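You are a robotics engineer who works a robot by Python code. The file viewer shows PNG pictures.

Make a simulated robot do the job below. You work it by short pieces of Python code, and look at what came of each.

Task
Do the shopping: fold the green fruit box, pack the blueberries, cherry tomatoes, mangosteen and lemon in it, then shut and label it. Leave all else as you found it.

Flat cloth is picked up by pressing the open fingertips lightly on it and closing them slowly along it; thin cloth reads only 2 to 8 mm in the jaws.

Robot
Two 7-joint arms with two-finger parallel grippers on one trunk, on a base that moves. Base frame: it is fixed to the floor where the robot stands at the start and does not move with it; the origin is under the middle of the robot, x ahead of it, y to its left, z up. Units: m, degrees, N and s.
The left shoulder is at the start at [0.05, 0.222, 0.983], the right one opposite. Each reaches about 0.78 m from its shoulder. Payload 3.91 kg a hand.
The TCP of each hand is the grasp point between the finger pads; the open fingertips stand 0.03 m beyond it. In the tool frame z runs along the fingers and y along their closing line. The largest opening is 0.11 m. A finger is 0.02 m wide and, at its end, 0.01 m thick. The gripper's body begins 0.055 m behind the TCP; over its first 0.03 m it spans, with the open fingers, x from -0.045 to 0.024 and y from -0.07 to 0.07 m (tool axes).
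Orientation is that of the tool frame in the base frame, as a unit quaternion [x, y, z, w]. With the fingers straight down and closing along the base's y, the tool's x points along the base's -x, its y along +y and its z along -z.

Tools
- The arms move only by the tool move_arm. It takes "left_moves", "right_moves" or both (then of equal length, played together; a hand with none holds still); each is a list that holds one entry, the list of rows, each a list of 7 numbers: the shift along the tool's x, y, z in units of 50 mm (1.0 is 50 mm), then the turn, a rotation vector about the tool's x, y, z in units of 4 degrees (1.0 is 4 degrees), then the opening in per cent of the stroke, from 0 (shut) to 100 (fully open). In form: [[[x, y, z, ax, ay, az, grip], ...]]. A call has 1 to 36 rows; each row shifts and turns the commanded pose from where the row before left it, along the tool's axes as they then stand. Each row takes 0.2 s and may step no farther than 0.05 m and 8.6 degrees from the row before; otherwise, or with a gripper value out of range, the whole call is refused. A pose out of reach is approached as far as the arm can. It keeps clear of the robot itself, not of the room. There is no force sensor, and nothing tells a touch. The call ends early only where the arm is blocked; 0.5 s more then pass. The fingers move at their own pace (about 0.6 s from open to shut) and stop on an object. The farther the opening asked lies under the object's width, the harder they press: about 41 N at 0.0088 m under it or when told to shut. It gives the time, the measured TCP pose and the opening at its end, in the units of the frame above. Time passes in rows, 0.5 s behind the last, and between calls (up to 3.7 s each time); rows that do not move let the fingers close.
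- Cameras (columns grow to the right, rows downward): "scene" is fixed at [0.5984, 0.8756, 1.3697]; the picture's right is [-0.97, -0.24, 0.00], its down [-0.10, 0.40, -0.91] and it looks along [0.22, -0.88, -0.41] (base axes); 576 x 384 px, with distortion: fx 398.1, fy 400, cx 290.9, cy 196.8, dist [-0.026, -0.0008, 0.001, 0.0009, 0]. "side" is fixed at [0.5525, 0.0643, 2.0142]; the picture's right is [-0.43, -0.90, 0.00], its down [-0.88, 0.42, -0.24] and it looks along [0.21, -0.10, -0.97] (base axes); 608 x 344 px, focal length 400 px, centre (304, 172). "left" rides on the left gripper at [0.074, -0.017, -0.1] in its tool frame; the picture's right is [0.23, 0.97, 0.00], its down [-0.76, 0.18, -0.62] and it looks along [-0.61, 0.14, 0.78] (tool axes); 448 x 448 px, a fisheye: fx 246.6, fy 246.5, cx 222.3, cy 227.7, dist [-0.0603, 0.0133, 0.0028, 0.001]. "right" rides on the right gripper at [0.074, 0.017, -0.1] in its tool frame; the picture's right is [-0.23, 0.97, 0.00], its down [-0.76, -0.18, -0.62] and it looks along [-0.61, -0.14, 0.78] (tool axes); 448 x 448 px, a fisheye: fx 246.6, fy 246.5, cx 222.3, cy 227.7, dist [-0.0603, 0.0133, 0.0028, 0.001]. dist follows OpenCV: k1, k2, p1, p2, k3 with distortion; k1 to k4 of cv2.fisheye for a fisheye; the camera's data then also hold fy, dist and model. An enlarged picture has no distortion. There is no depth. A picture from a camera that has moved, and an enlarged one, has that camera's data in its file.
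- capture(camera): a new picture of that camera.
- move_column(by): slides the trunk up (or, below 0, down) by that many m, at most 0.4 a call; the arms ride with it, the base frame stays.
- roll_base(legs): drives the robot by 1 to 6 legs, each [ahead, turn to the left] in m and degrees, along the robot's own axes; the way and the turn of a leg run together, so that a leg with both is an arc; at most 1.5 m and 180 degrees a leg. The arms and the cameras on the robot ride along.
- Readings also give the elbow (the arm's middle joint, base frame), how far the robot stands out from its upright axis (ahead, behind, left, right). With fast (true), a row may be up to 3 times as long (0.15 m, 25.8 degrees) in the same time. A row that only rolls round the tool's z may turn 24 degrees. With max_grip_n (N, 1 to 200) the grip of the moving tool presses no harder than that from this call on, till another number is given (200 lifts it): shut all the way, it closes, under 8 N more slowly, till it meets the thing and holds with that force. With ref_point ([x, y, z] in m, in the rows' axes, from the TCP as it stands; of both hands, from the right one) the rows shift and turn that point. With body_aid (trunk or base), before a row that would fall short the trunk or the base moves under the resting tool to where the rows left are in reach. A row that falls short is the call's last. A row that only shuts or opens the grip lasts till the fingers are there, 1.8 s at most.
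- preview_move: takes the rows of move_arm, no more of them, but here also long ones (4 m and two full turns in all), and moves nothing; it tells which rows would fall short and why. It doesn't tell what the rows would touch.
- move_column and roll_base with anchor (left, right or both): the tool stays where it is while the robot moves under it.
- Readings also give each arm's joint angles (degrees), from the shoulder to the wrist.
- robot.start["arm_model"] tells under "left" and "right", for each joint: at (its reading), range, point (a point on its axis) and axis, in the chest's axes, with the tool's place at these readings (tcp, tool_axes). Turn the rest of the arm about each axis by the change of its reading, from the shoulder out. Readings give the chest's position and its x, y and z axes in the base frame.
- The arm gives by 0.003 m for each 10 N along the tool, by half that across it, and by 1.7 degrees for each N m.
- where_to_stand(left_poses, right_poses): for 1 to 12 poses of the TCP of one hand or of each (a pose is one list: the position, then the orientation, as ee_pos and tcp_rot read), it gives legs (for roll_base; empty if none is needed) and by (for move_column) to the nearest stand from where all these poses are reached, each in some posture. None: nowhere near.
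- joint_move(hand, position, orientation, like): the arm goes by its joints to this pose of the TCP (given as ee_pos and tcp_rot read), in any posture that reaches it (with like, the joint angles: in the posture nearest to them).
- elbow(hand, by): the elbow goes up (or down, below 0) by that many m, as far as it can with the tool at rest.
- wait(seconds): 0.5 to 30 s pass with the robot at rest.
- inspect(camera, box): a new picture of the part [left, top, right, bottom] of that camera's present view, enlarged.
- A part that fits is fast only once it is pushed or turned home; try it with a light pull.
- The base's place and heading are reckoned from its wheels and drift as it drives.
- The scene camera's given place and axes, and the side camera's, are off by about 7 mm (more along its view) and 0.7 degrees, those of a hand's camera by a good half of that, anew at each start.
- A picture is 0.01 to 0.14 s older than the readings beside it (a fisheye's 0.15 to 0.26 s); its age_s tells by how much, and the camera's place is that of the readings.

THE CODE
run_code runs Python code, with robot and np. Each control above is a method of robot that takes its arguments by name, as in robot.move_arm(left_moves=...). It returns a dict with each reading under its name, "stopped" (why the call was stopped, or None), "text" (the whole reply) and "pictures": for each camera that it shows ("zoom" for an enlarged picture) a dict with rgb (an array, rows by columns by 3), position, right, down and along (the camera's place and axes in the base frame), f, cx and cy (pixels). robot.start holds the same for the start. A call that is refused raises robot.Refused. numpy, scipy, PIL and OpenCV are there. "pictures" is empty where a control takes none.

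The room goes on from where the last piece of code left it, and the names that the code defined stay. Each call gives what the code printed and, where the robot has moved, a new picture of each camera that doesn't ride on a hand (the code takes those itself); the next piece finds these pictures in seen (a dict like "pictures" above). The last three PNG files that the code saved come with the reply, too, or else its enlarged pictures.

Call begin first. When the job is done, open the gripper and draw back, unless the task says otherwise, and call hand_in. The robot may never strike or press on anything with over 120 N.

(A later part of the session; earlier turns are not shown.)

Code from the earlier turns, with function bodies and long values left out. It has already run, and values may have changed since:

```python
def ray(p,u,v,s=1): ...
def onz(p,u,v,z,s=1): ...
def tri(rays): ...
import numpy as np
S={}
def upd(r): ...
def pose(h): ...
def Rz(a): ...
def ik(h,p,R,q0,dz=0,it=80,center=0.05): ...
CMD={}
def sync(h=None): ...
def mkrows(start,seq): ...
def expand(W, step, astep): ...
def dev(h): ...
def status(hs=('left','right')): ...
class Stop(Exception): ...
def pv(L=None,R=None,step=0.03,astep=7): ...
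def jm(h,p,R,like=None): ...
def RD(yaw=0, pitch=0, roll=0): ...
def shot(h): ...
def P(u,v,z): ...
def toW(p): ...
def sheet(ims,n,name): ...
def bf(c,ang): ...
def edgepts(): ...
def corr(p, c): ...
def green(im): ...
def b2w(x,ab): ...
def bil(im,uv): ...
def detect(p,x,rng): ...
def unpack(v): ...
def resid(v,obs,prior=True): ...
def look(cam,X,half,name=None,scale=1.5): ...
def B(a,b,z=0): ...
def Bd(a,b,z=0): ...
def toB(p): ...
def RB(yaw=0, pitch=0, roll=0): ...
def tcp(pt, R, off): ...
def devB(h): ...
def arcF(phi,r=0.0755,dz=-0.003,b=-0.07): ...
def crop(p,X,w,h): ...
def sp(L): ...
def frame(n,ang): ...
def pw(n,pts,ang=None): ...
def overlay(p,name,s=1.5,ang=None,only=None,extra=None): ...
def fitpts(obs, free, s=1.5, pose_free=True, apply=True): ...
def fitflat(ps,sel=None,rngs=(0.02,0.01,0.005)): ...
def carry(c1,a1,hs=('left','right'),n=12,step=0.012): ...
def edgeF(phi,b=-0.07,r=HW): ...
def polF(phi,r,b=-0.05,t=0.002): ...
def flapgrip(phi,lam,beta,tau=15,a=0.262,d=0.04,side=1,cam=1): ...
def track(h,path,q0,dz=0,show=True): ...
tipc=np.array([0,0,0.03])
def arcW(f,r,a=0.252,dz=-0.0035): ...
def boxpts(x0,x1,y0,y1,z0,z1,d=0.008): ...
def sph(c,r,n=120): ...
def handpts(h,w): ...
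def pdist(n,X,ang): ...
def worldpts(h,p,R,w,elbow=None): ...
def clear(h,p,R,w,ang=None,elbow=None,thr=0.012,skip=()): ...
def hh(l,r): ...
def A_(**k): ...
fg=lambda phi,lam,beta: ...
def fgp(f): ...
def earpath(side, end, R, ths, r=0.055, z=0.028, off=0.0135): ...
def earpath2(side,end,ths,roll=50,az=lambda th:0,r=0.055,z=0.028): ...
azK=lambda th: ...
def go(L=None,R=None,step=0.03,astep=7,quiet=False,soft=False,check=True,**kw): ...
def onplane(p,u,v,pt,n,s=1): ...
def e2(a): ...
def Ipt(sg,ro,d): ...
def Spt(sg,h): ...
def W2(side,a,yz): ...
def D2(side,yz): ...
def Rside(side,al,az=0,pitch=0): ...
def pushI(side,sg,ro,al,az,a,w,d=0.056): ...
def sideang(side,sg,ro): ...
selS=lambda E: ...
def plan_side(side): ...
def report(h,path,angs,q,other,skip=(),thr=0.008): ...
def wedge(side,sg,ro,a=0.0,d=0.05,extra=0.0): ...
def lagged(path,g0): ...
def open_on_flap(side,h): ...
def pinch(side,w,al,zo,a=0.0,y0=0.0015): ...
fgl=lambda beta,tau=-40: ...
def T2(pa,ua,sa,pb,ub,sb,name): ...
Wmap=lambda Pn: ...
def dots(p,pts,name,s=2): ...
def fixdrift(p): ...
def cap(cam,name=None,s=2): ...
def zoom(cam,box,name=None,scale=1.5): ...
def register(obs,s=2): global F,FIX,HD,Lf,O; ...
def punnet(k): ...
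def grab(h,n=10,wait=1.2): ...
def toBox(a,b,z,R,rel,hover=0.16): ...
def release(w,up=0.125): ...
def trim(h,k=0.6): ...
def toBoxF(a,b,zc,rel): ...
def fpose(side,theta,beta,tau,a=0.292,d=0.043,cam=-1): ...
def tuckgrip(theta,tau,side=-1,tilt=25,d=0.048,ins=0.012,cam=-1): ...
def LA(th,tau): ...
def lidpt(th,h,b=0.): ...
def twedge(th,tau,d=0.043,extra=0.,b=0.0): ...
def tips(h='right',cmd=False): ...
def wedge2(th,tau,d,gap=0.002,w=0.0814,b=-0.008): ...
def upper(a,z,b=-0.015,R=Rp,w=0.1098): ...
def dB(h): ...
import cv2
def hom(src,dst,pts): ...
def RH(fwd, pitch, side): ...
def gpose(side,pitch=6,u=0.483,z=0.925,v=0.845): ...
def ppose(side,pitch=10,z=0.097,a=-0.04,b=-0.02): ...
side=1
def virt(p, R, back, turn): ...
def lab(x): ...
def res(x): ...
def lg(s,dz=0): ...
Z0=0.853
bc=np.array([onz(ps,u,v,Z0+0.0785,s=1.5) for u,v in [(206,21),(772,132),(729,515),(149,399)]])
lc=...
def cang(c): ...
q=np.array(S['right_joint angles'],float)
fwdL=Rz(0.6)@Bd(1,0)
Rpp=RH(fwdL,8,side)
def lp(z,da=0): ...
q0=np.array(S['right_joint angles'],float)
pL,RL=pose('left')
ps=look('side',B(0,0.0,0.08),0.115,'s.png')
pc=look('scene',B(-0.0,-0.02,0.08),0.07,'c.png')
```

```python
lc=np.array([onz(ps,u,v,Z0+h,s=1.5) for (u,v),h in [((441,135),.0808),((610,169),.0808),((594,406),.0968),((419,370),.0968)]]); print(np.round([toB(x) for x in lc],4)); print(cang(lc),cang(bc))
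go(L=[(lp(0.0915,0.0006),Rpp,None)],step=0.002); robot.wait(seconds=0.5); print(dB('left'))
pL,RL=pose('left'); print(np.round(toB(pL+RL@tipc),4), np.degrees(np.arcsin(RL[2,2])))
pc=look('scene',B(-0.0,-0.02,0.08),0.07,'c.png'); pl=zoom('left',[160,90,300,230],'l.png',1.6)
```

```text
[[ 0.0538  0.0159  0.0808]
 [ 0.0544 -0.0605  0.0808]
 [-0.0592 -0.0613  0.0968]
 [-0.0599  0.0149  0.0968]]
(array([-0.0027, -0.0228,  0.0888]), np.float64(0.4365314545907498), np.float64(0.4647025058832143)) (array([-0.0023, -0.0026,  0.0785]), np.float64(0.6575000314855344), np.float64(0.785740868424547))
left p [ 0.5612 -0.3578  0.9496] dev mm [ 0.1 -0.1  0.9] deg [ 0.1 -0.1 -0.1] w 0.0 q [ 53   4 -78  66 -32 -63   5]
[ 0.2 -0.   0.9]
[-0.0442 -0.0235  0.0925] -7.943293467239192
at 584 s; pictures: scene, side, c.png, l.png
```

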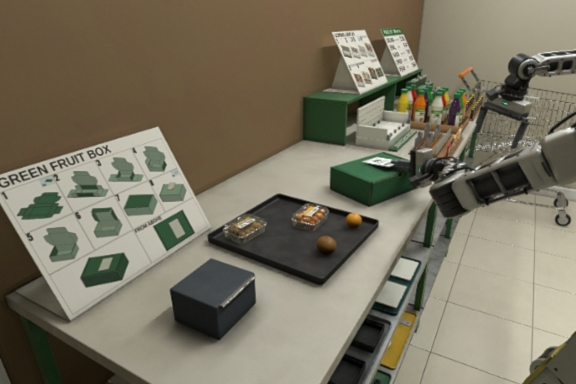

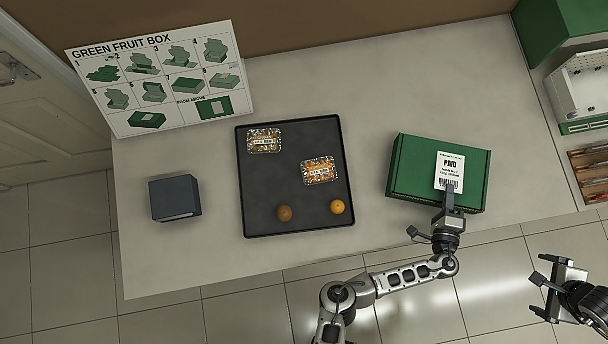

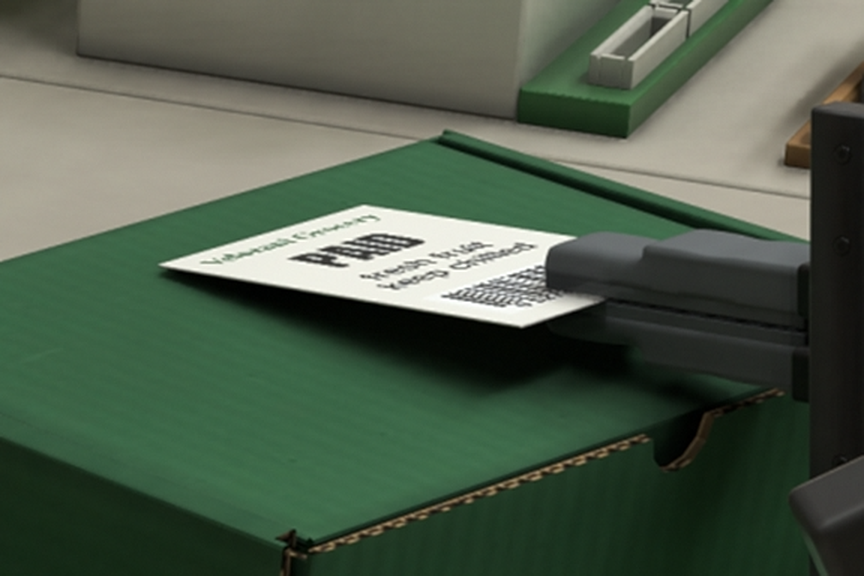

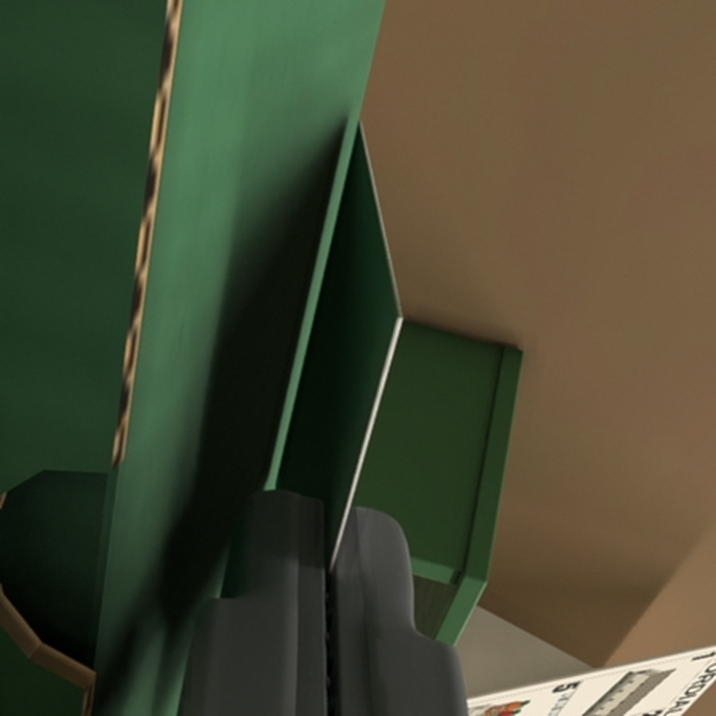

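```python
Rpp=RH(fwdL,9,side)
go(L=[(lp(0.0905,0.0006),Rpp,None)],step=0.001,astep=0.5); robot.wait(seconds=0.5); print(dB('left'))
pL,RL=pose('left'); print(np.round(toB(pL+RL@tipc),4), np.degrees(np.arcsin(RL[2,2])))
pl=zoom('left',[160,90,300,230],'l.png',1.6)
pc=look('scene',B(-0.0,-0.02,0.08),0.07,'c0.png')
go(L=[(lp(0.0935,0.0008),Rpp,0.006/.0011)],step=0.004); robot.wait(seconds=1.0); status()
pc=look('scene',B(-0.0,-0.02,0.08),0.07,'c.png')
```

```text
left p [ 0.5615 -0.3573  0.9496] dev mm [0.3 0.4 1.4] deg [-0.1 -0.   0.1] w 0.0 q [ 54   4 -79  66 -30 -63   4]
[0.  0.5 1.4]
[-0.0444 -0.0228  0.0919] -8.958164020337966
left p [ 0.5634 -0.3563  0.9524] dev mm [2.1 1.5 1.2] deg [-0.  -0.1  0. ] w 0.0061 q [ 54   5 -79  67 -30 -63   4]
left p [ 0.5634 -0.3563  0.9524] dev mm [2.1 1.5 1.2] deg [-0.  -0.1  0. ] w 0.0061 q [ 54   5 -79  67 -30 -63   4]
right p [ 0.2877 -0.4001  1.0633] dev mm [-0.2  0.3 -0.2] deg [ 0.  -0.  -0.2] w 0.11 q [ 113   51 -109  109  -85   78  -36]
at 587 s; pictures: scene, side, l.png, c0.png, c.png
```

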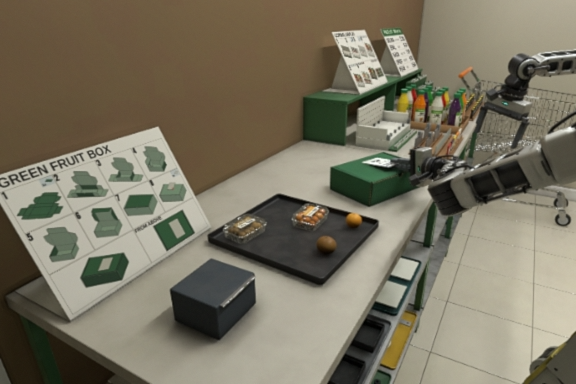

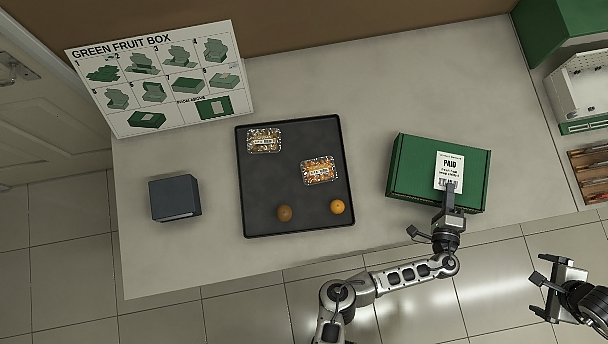

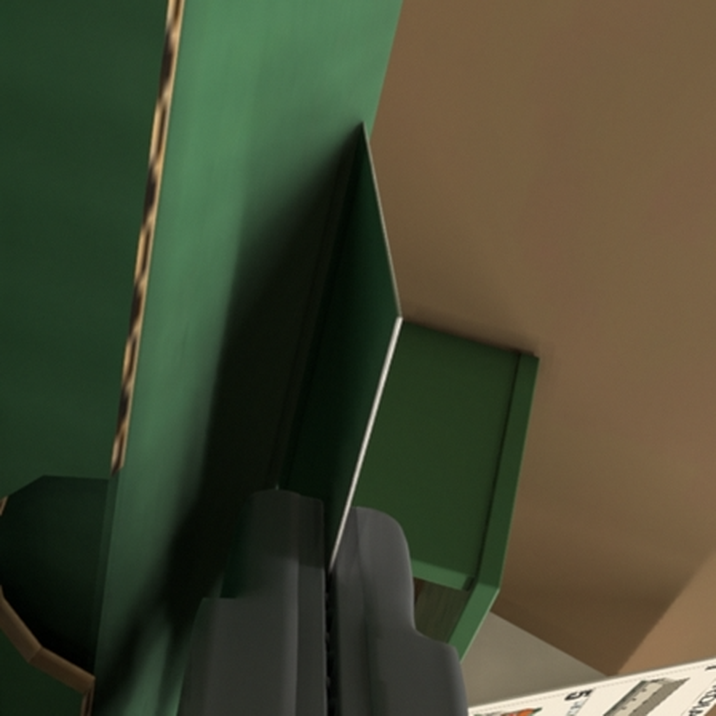

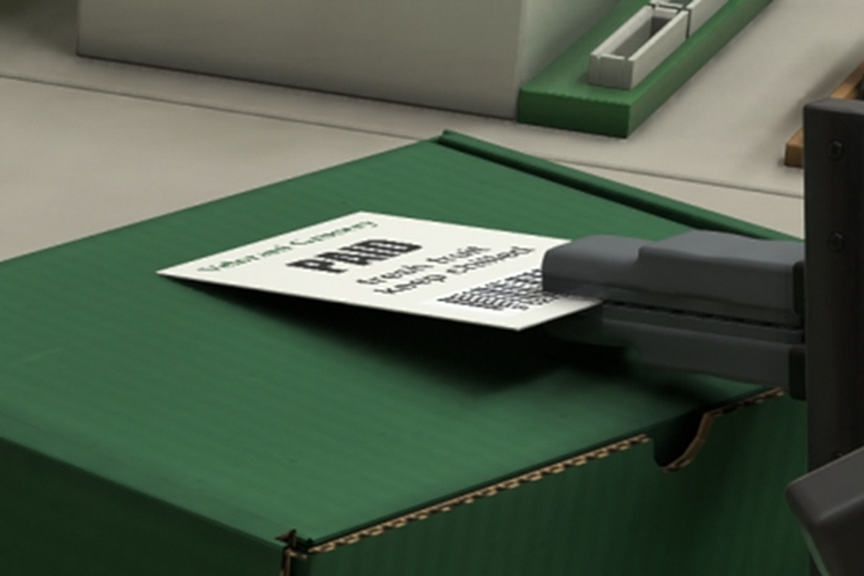

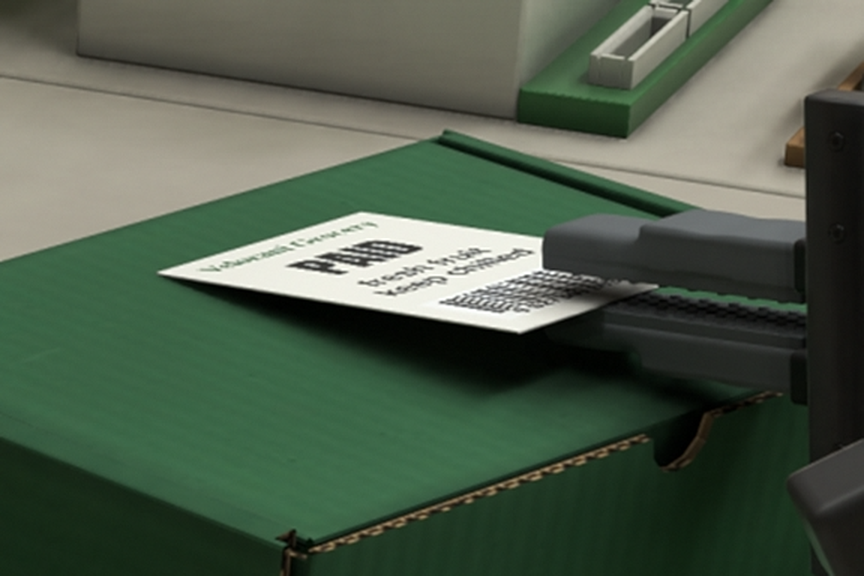

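```python
ps0=look('side',B(0,-0.02,0.08),0.08,'s0.png')
p0=CMD['left'][0].copy()
go(L=[(p0-Rpp[:,2]*0.004,Rpp,None)],step=0.004); robot.wait(seconds=0.5)
ps1=look('side',B(0,-0.02,0.08),0.08,'s1.png'); pc=look('scene',B(-0.0,-0.02,0.08),0.07,'c.png')
```

```text
left p [ 0.5591 -0.3539  0.9535] dev mm [0.9 1.5 1.7] deg [-0.  -0.1  0. ] w 0.0061 q [ 54   5 -79  68 -30 -64   3]
at 588 s; pictures: scene, side, s0.png, s1.png, c.png
```

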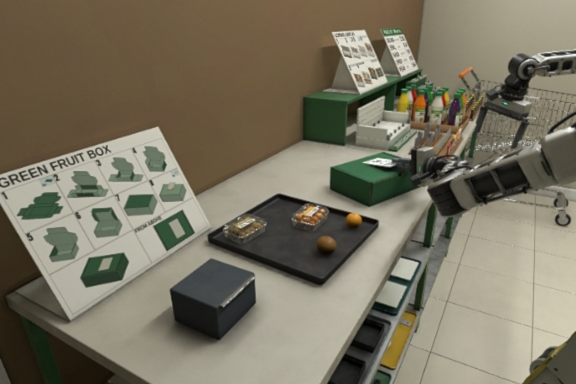

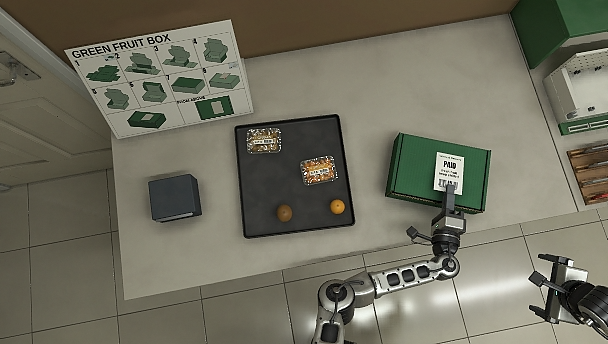

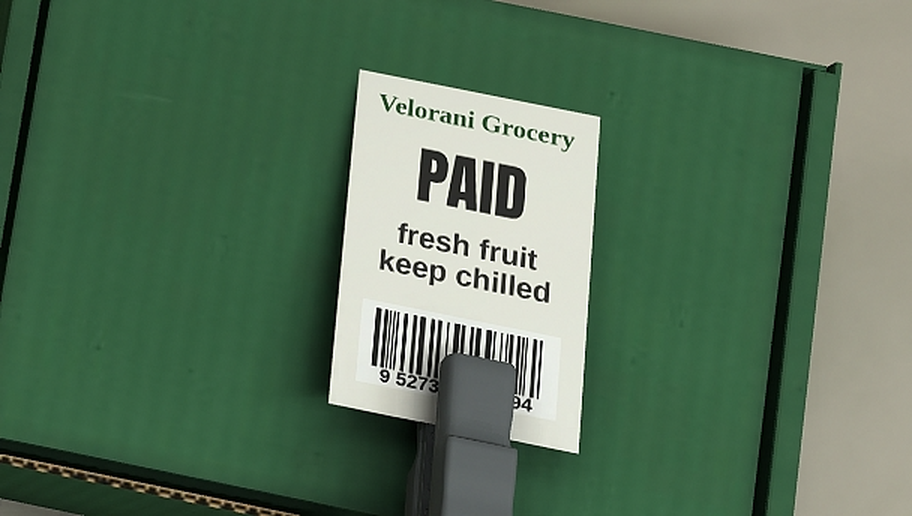

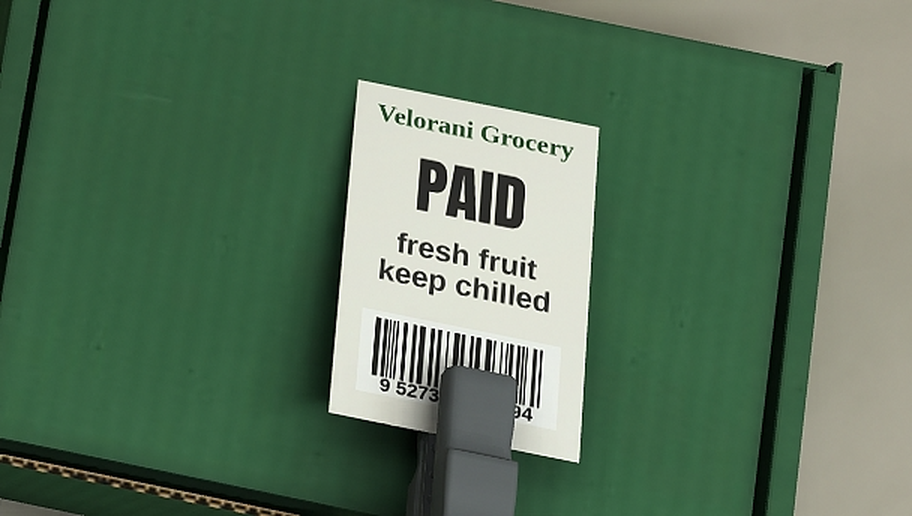

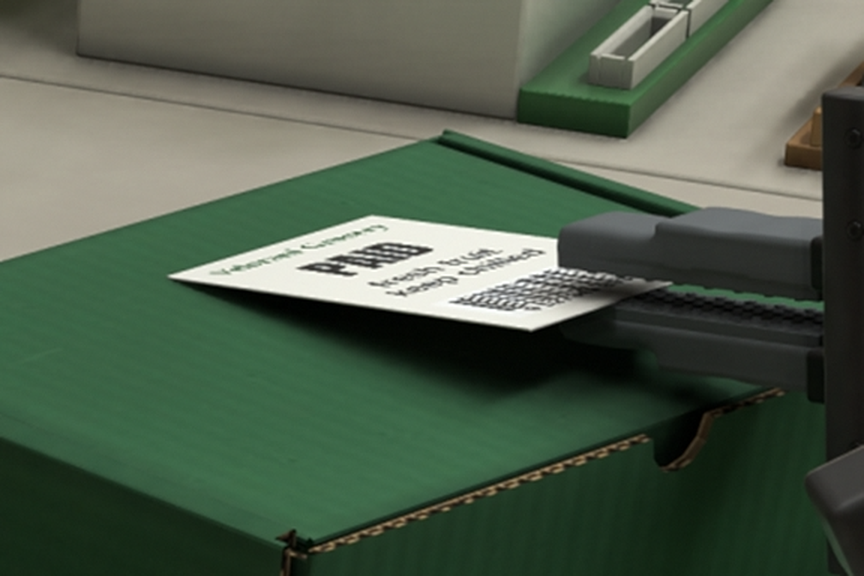

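```python
def labpose(p,hf=0.0775,hn=0.094,name=None):
    im=p['rgb'].astype(int); m=((im.min(2)>170)&(im[...,1]>195)).astype(np.uint8)
    m=cv2.morphologyEx(m,cv2.MORPH_CLOSE,np.ones((15,15),np.uint8))
    cs,_=cv2.findContours(m,cv2.RETR_EXTERNAL,cv2.CHAIN_APPROX_NONE); c=max(cs,key=cv2.contourArea)[:,0,:].astype(float)
    k=[np.argmin(c[:,0]*0.8+c[:,1]*1.2),np.argmax(c[:,0]*1.2-c[:,1]*0.8),np.argmax(c[:,0]*0.8+c[:,1]*1.2),np.argmin(c[:,0]*1.2-c[:,1]*0.8)]
    pts=c[k]+0.5; X=np.array([onz(p,u,v,Z0+h) for (u,v),h in zip(pts,(hf,hf,hn,hn))]); cc,a1,a2=cang(X)
    print('label px',np.round(pts*1.5).astype(int).tolist(),'centre',np.round(cc[:2],4),'ang %.1f %.1f'%(a1,a2),' target (-0.0015,-0.0224) 0.7'); return cc
labpose(ps0); labpose(ps1)
go(L=[(p0+Rpp[:,2]*0.0005,Rpp,None)],step=0.004); robot.wait(seconds=0.5)
labpose(look('side',B(0,-0.02,0.08),0.08))
# lower pad tip point
w0=S['left_gripper_width']; pC,RC=CMD['left']; padtip=pC+RC@np.array([0,-w0/2,0.03]); print(np.round(toB(padtip),4))
def lowpad(pt,pitch,w): R=RH(fwdL,pitch,side); return tcp(pt,R,np.array([0,-w/2,0.03])),R,w/.0011
q=np.array(S['left_joint angles'],float)
for pit in (15,22,30):
    p,R,g=lowpad(padtip,pit,0.02); q,e,m,Pj=ik('left',p,R,q,center=0.02); print(pit,np.round(q).astype(int),e<1e-3,round(m))
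```

```text
label px [[361, 70], [599, 118], [578, 452], [329, 403]] centre [-0.002  -0.0212] ang 0.5 0.7  target (-0.0015,-0.0224) 0.7
label px [[359, 80], [598, 128], [578, 463], [329, 412]] centre [-0.0053 -0.0214] ang 0.7 0.5  target (-0.0015,-0.0224) 0.7
left p [ 0.5634 -0.3566  0.9524] dev mm [1.7 1.5 1.3] deg [-0.1 -0.   0.1] w 0.0061 q [ 54   5 -79  67 -30 -63   4]
label px [[361, 68], [599, 115], [580, 449], [331, 400]] centre [-0.0011 -0.0213] ang 0.7 0.8  target (-0.0015,-0.0224) 0.7
[-0.0442 -0.0234  0.0904]
15 [ 53   4 -72  69 -23 -63  -6] True 27
22 [ 54   3 -68  69 -14 -64 -15] True 26
30 [ 56   2 -65  68  -3 -67 -22] True 25
at 589 s; pictures: scene, side, 919_zoom.png
```

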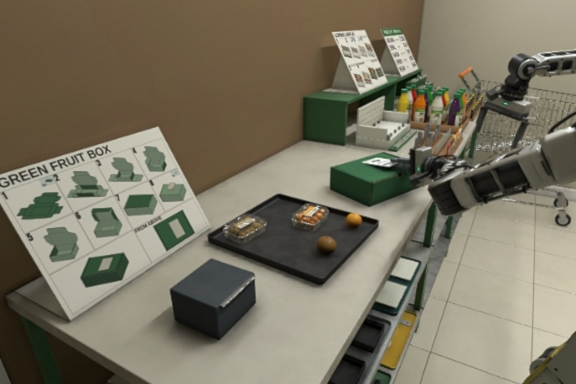

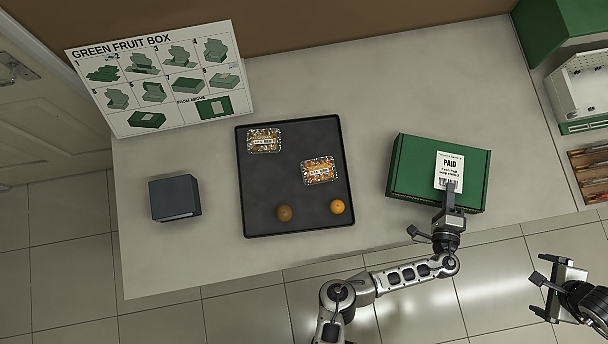

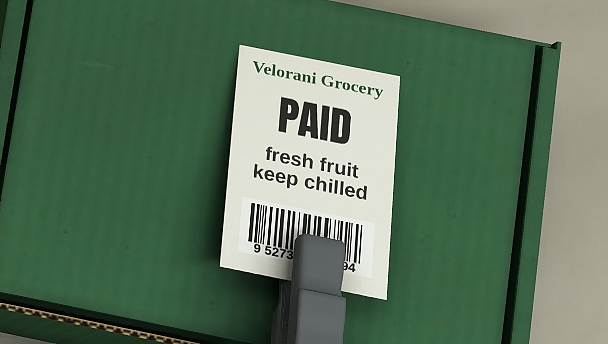

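```python
p,R,g=lowpad(padtip,9,0.014)
go(L=[(p,R,None)],step=0.004,quiet=True); go(L=[(None,None,g)],quiet=True); robot.wait(seconds=0.5)
go(L=[(*lowpad(padtip-fwdL*0.001*k/3,pit,0.014)[:2],None) for k,pit in enumerate((16,23,30),1)],step=0.005,astep=2); robot.wait(seconds=0.5)
pL,RL=pose('left'); print(np.round(toB(pL+RL@np.array([0,-0.007,0.03])),4))
labpose(look('side',B(0,-0.02,0.08),0.08),hn=0.099); pc=look('scene',B(-0.0,-0.02,0.08),0.07,'c0.png')
go(L=[(*lowpad(padtip-fwdL*0.006,30,0.014)[:2],None)],step=0.003); robot.wait(seconds=0.5)
labpose(look('side',B(0,-0.02,0.08),0.08,'s.png'),hn=0.096); pc=look('scene',B(-0.0,-0.02,0.08),0.07,'c.png')
```

```text
left p [ 0.5674 -0.3623  0.9659] dev mm [ 1.2 -0.7  1.4] deg [ 0.1  0.  -0.1] w 0.0138 q [ 59   4 -70  69   0 -67 -18]
[-0.0438 -0.0232  0.0918]
label px [[362, 61], [602, 107], [589, 436], [338, 385]] centre [ 0.0019 -0.0217] ang 0.6 0.7  target (-0.0015,-0.0224) 0.7
left p [ 0.564  -0.3586  0.9653] dev mm [ 1.8 -0.1  0.8] deg [-0.1  0.  -0.1] w 0.0138 q [ 59   5 -70  71   0 -68 -18]
label px [[362, 61], [602, 109], [584, 439], [335, 389]] centre [ 0.0015 -0.0217] ang 0.6 0.7  target (-0.0015,-0.0224) 0.7
at 595 s; pictures: scene, side, c0.png, s.png, c.png
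```

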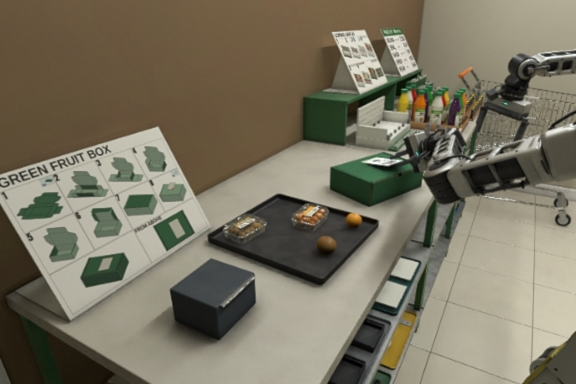

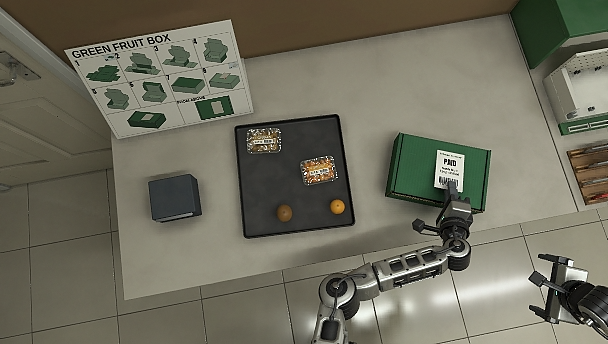

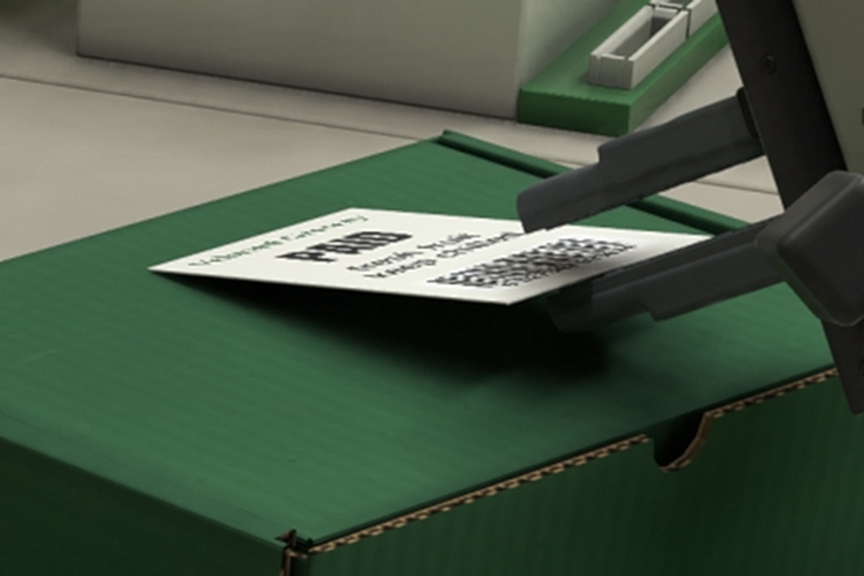

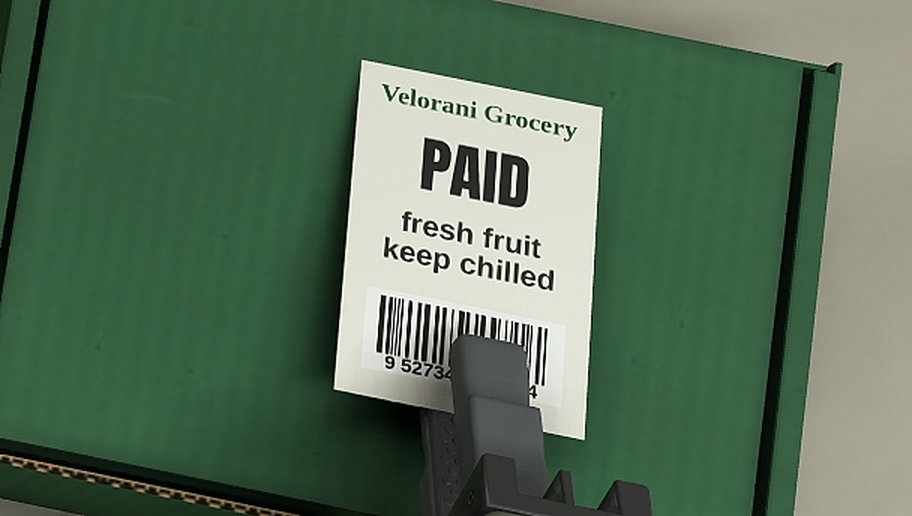

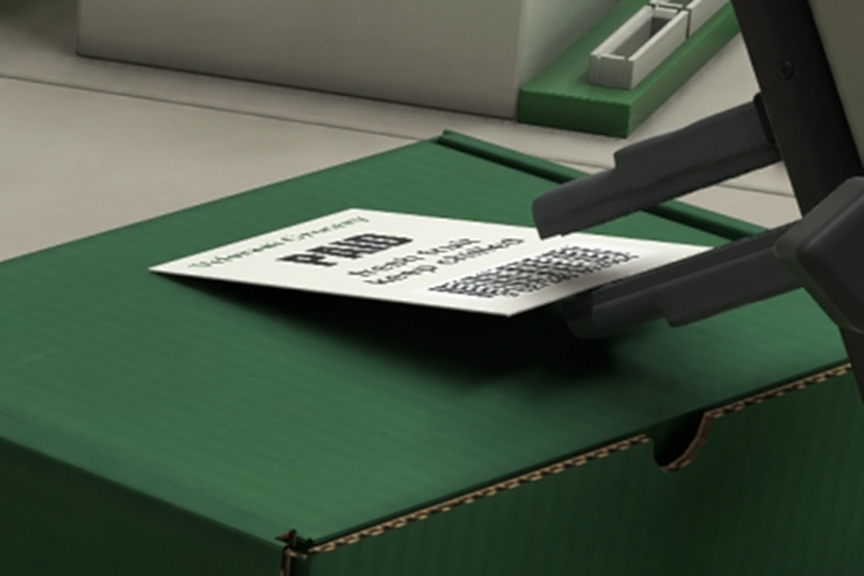

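```python
dn=np.array([0,0,-0.002])
go(L=[(*lowpad(padtip-fwdL*0.014+dn,30,0.014)[:2],None),(*lowpad(padtip-fwdL*0.03+dn,30,0.014)[:2],None)],step=0.002); robot.wait(seconds=0.5)
labpose(look('side',B(0,-0.02,0.08),0.08,'s.png'),hn=0.0765); pc=look('scene',B(-0.0,-0.02,0.08),0.07,'c.png')
```

```text
left p [ 0.5445 -0.3435  0.9643] dev mm [1.2 0.3 1.8] deg [ 0.  -0.1 -0.2] w 0.0138 q [ 57   6 -71  77  -2 -72 -17]
label px [[362, 64], [601, 110], [557, 460], [313, 410]] centre [-0.0003 -0.0214] ang 0.5 0.7  target (-0.0015,-0.0224) 0.7
at 599 s; pictures: scene, side, s.png, c.png
```

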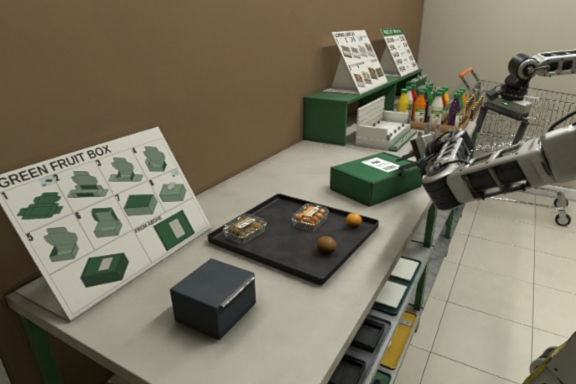

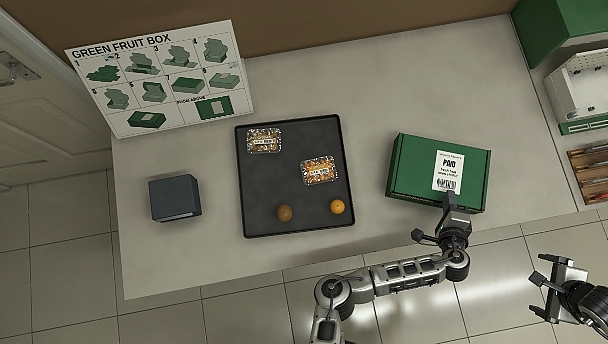

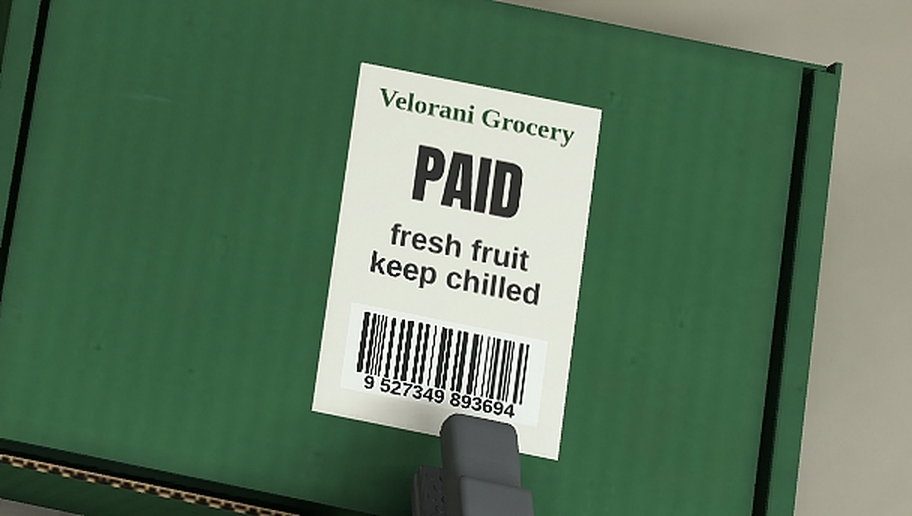

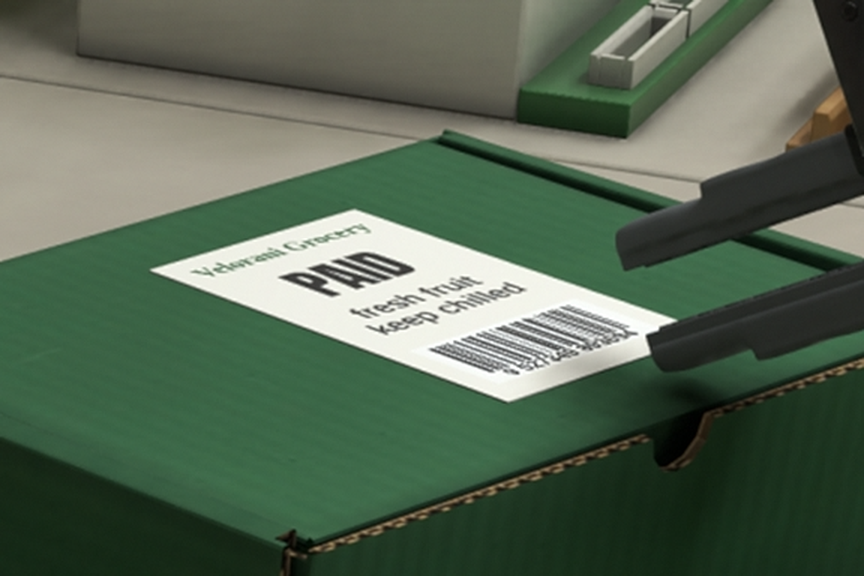

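```python
Rq=RH(fwdL,42,side)
def pr_(a,b,z): return tcp(B(a,b,z),Rq,np.array([0,-0.008,0.028]))
q=np.array(S['left_joint angles'],float)
for a,b in [(0,-0.0214),(0.042,-0.0214),(0.042,-0.046),(0.042,0.003),(-0.042,-0.046)]:
    q,e,m,Pj=ik('left',pr_(a,b,0.078),Rq,q,center=0.02); print(a,b,np.round(q).astype(int),'%.4f'%e,round(m))
pC,RC=CMD['left']
go(L=[(pC+np.array([0,0,0.025]),RC,None)],step=0.01,quiet=True); go(L=[(None,None,0)],quiet=True,max_grip_n=15)
go(L=[(pr_(0,-0.0214,0.105),Rq,None),(pr_(0,-0.0214,0.086),Rq,None)],step=0.01,astep=3); trim('left')
for z in (0.081,0.078,0.076,0.074,0.072,0.070):
    go(L=[(pr_(0,-0.0214,z),Rq,None)],step=0.002,quiet=True); d=dB('left'); print(z,d)
    if d[2]>3.5: break
robot.wait(seconds=1.0); print(dB('left'))
pc=look('scene',B(-0.0,-0.02,0.08),0.09,'c.png')
```

```text
0 -0.0214 [ 67  -6 -66  40  17 -57 -33] 0.0000 17
0.042 -0.0214 [ 76 -20 -79   5  39 -39 -42] 0.0159 3
0.042 -0.046 [  77  -22 -103    5   60  -39  -39] 0.0278 1
0.042 0.003 [ 77 -18 -91   5  54 -38 -45] 0.0044 3
-0.042 -0.046 [  77  -22 -100    3   68  -41  -49] 0.0828 1
left p [ 0.6075 -0.3928  0.9647] dev mm [-0.8 -0.2  1. ] deg [ 0.1 -0.   0.1] w 0.0002 q [ 68  -6 -64  42  17 -59 -34]
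0.081 [0.1 0.9 0.2]
0.078 [-0.1 -0.2  2.6]
0.076 [-0.1  0.2  3.2]
0.074 [-0.2  0.1  4.7]
[-0.2  0.1  4.7]
at 608 s; pictures: scene, side, c.png
```

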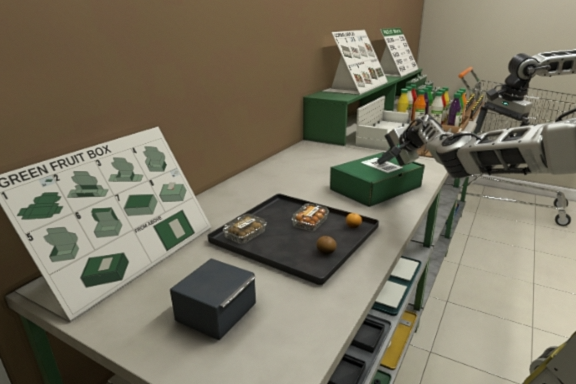

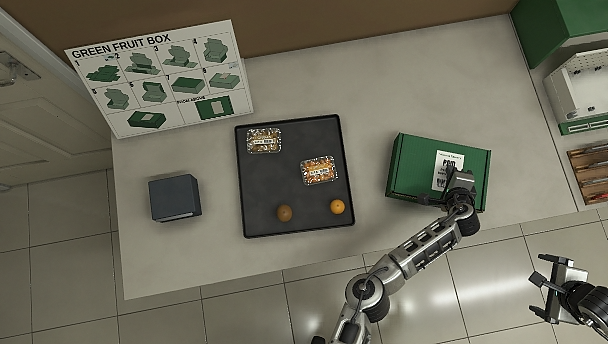

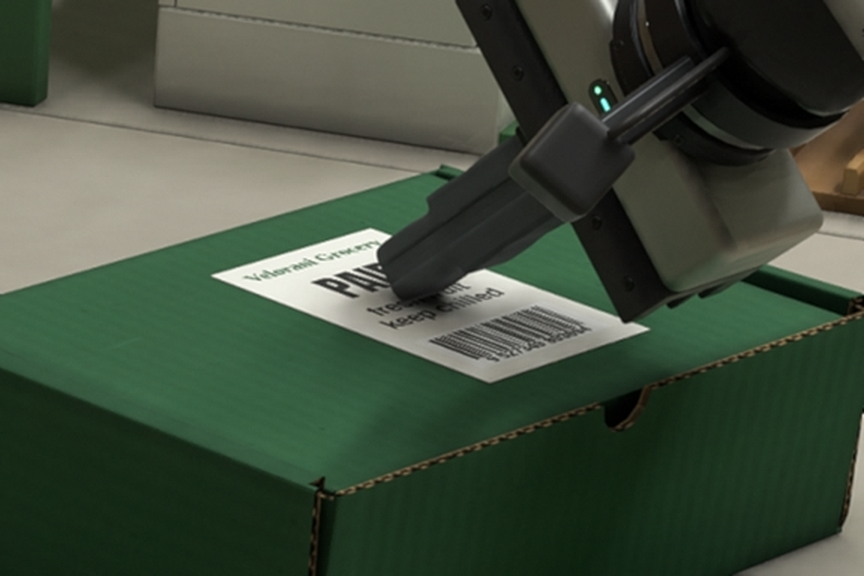

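```python
go(L=[(pr_(0,-0.0214,0.09),Rq,None)],step=0.004,quiet=True); go(L=[(pr_(-0.07,-0.0214,0.17),Rq,None)],step=0.015)
labpose(look('side',B(0,-0.02,0.08),0.08,'s.png'),hn=0.0765)
r=robot.roll_base(legs=[[0.12,0]]); upd(r); print(r['stopped']); sync(); status(); print(S['robot x, y, heading'])
q0=np.array(S['left_joint angles'],float)
for pit in (55,65,75):
    R=RH(fwdL,pit,side); q=q0.copy()
    for a,b in [(0,-0.0214),(0.042,-0.046),(-0.042,-0.046)]:
        q,e,m,Pj=ik('left',tcp(B(a,b,0.078),R,tipc),R,q,center=0.02); print(pit,a,b,np.round(q).astype(int),'%.4f'%e,round(m))
```

```text
left p [ 0.5546 -0.349   1.047 ] dev mm [ 1.  -0.1 -0.7] deg [0.1 0.2 0.2] w 0.0002 q [ 68   4 -63  75  19 -83 -30]
label px [[361, 64], [601, 110], [524, 454], [311, 410]] centre [-0.0004 -0.0187] ang -2.1 0.7  target (-0.0015,-0.0224) 0.7
None
left p [ 0.6438 -0.4276  1.047 ] dev mm [0. 0. 0.] deg [0. 0. 0.] w 0.0002 q [ 68   4 -63  75  19 -83 -30]
right p [ 0.3765 -0.4778  1.0634] dev mm [0. 0. 0.] deg [0. 0. 0.] w 0.11 q [ 113   51 -109  109  -85   78  -36]
[0.1778, -0.0172, -40.9]
55 0 -0.0214 [ 62   7 -68  79  27 -86 -26] 0.0000 29
55 0.042 -0.046 [ 67  -1 -69  61  30 -77 -30] 0.0000 22
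55 -0.042 -0.046 [ 64   6 -75  85  29 -89 -16] 0.0000 26
65 0 -0.0214 [ 66   4 -66  70  37 -88 -31] 0.0000 27
65 0.042 -0.046 [ 72  -5 -68  48  41 -79 -37] 0.0000 18
65 -0.042 -0.046 [ 69   5 -75  78  43 -89 -20] 0.0000 26
75 0 -0.0214 [ 69   0 -64  58  46 -90 -38] 0.0000 23
75 0.042 -0.046 [ 78 -15 -63  24  49 -79 -50] 0.0000 8
75 -0.042 -0.046 [ 71   2 -72  68  52 -91 -27] 0.0000 24
at 612 s; pictures: scene, side, s.png
```

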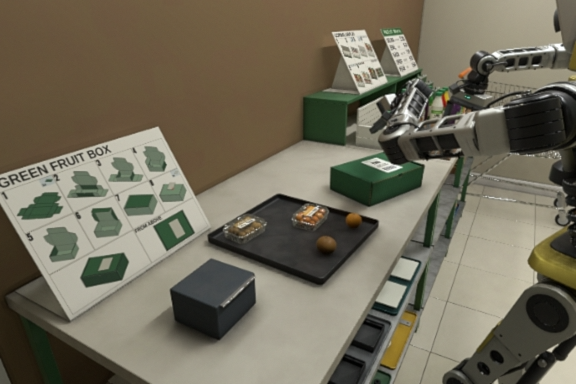

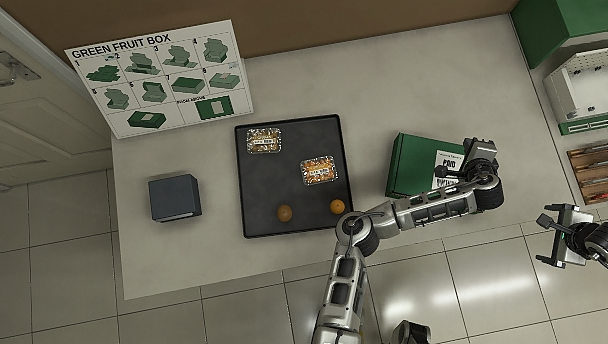

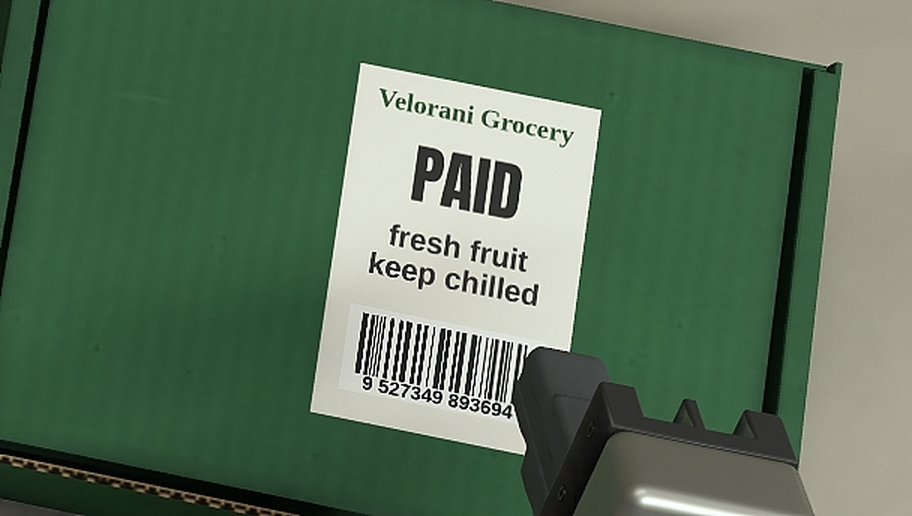

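```python
Rq=RH(fwdL,60,side); bL=-0.0214
def press(a,b):
    go(L=[(pr_(a,b,0.092),Rq,None),(pr_(a,b,0.083),Rq,None)],step=0.012,astep=3,quiet=True); d0=dB('left')
    for z in (0.078,0.0755,0.073,0.071):
        go(L=[(pr_(a,b,z),Rq,None)],step=0.003,quiet=True); d=dB('left')
        if d[2]>3.2: break
    print(round(a,3),round(b,3),'z',z,d0,d)
    go(L=[(pr_(a,b,0.092),Rq,None)],step=0.008,quiet=True)
go(L=[(pr_(0.0,bL,0.13),Rq,None)],step=0.02,astep=4); trim('left')
for a,b in [(0.04,0.022),(0.04,0),(0.04,-0.022),(0,-0.022),(0,0.022)]: press(a,bL+b)
pc=look('scene',B(-0.0,-0.02,0.08),0.09,'c.png')
```

```text
left p [ 0.6148 -0.3979  1.0147] dev mm [-0.1 -0.2  3.5] deg [ 0.1 -0.   0.1] w 0.0002 q [ 66   3 -59  74  31 -94 -34]
0.04 0.001 z 0.0755 [-0.9 -0.6 -0.7] [0.3 0.3 3.5]
0.04 -0.021 z 0.073 [0.6 0.5 1. ] [-1.7  0.8  5.3]
0.04 -0.043 z 0.073 [ 0.4 -0.2  0.4] [0.1 0.1 6.3]
0 -0.043 z 0.073 [-0.1  0.1  1.2] [-0.2  0.4  5.3]
0 0.001 z 0.073 [-0.6  1.2 -1.6] [0.2 0.9 3.7]
at 633 s; pictures: scene, side, c.png
```

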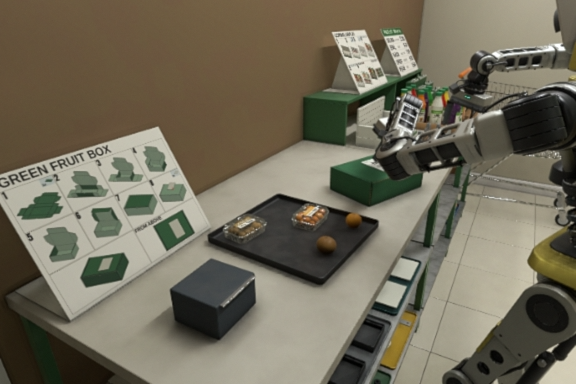

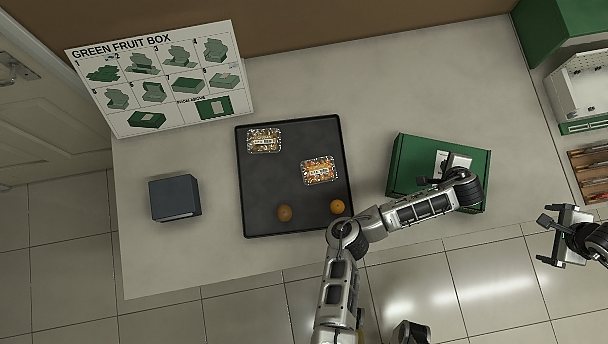

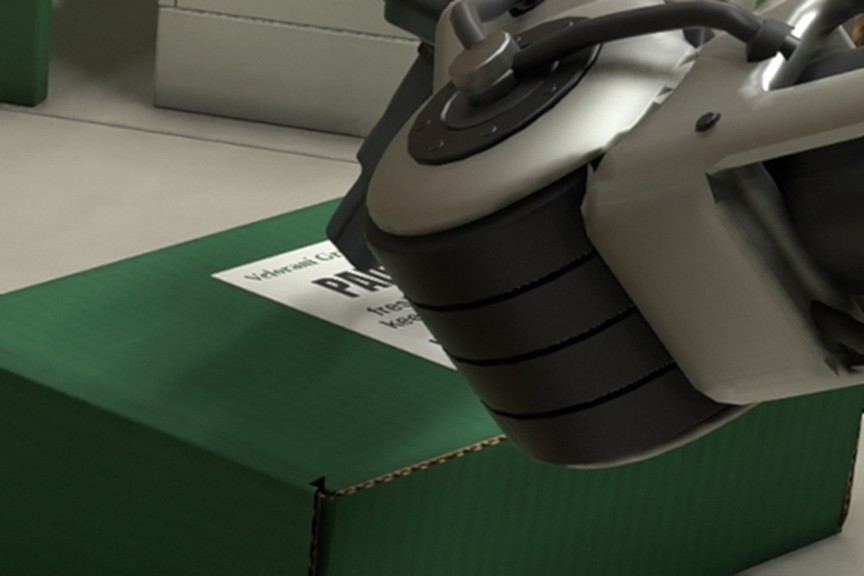

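```python
print(np.round(toW(np.array(S['left_elbow'])),3))
for a,b in [(-0.04,0.022),(-0.04,0),(-0.04,-0.022)]: press(a,bL+b)
s0=look('side',B(0,-0.02,0.08),0.115,'s0.png')
go(L=[(pr_(-0.01,bL,0.092),Rq,None),(pr_(-0.01,bL,0.082),Rq,None),(pr_(-0.01,bL,0.0755),Rq,None)],step=0.004,quiet=True); print(dB('left'))
go(L=[(pr_(-0.016,bL-0.002,0.0755),Rq,None)],step=0.001,quiet=True); print(dB('left'))
go(L=[(pr_(-0.016,bL-0.002,0.092),Rq,None),(pr_(-0.04,bL-0.022,0.092),Rq,None)],step=0.008,quiet=True)
s1=look('side',B(0,-0.02,0.08),0.115,'s1.png')
```

```text
[0.338 0.418 1.07 ]
-0.04 0.001 z 0.071 [-1.6 -1.6 -0. ] [-0.6  0.2  4.9]
-0.04 -0.021 z 0.073 [-1.1  1.2 -0.4] [0.5 1.  4.2]
-0.04 -0.043 z 0.073 [ 1.  -0.   0.5] [ 0.4 -0.5  4.6]
[1.  0.9 3.2]
[2.4 1.7 2.6]
at 652 s; pictures: scene, side, s0.png, s1.png
```

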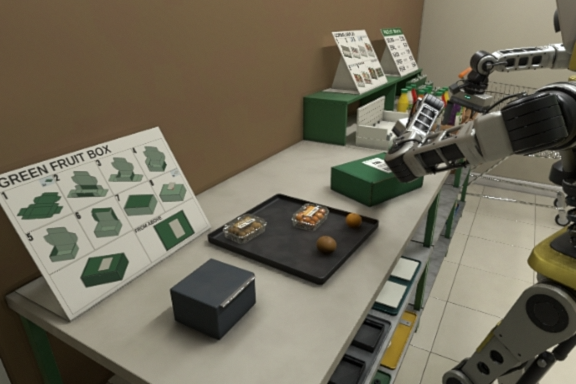

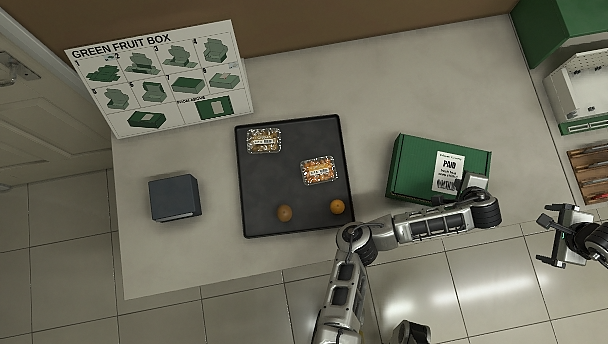

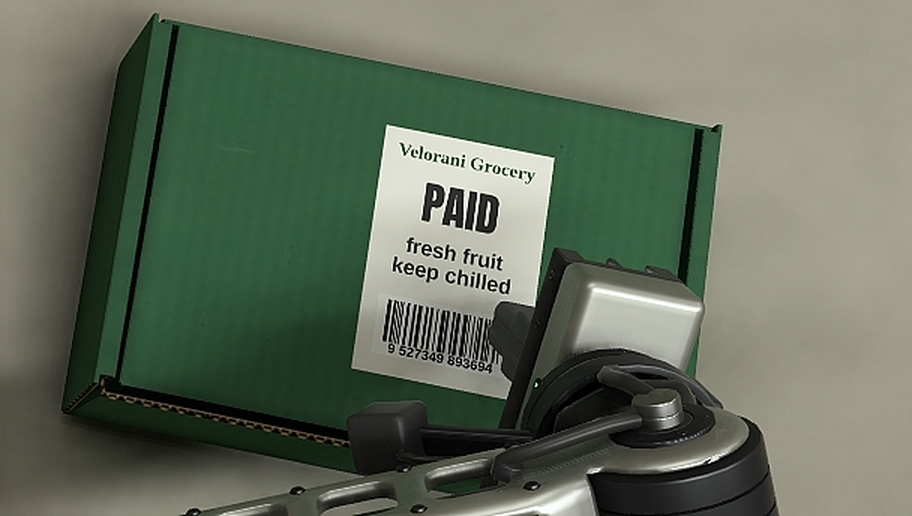

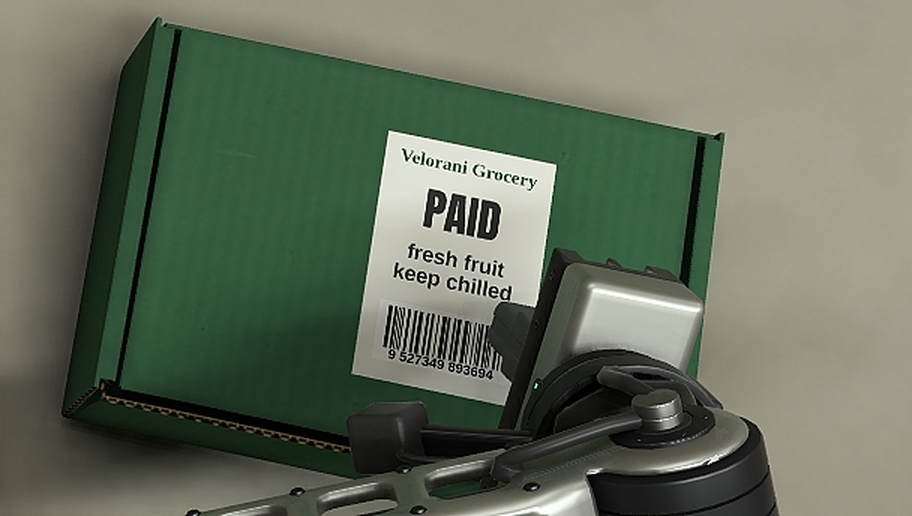

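```python
go(L=[(pr_(-0.05,bL,0.19),Rq,None)],step=0.02,quiet=True)
go(L=[(pr_(-0.14,0.12,0.22),Rq,100)],max_grip_n=200)
r=robot.roll_base(legs=[[-0.15,0]]); upd(r); print(r['stopped']); sync(); robot.wait(seconds=5); status()
from PIL import Image
a=robot.start['pictures']; cs=robot.capture(camera='side')['pictures']['side']['rgb']; cc=robot.capture(camera='scene')['pictures']['scene']['rgb']
Image.fromarray(np.vstack([a['side']['rgb'],cs]).astype(np.uint8)).resize((1094,1238),Image.LANCZOS).save('cmp_side.png')
Image.fromarray(np.vstack([a['scene']['rgb'],cc]).astype(np.uint8)).resize((979,1306),Image.LANCZOS).save('cmp_scene.png')
pc=look('scene',B(0,0,0.05),0.12,'c.png')
```

```text
left p [ 0.5926 -0.1999  1.0997] dev mm [-1.1 -0.  -1.5] deg [ 0.1 -0.2 -0.1] w 0.1102 q [  83   41  -71  125   64 -101  -11]
None
left p [ 0.4813 -0.1023  1.0997] dev mm [0. 0. 0.] deg [0. 0. 0.] w 0.1102 q [  83   41  -70  125   64 -101  -11]
right p [ 0.2642 -0.3813  1.0634] dev mm [0. 0. 0.] deg [0. 0. 0.] w 0.11 q [ 112   51 -110  109  -86   78  -36]
at 662 s; pictures: scene, side, cmp_side.png, cmp_scene.png, c.png
```

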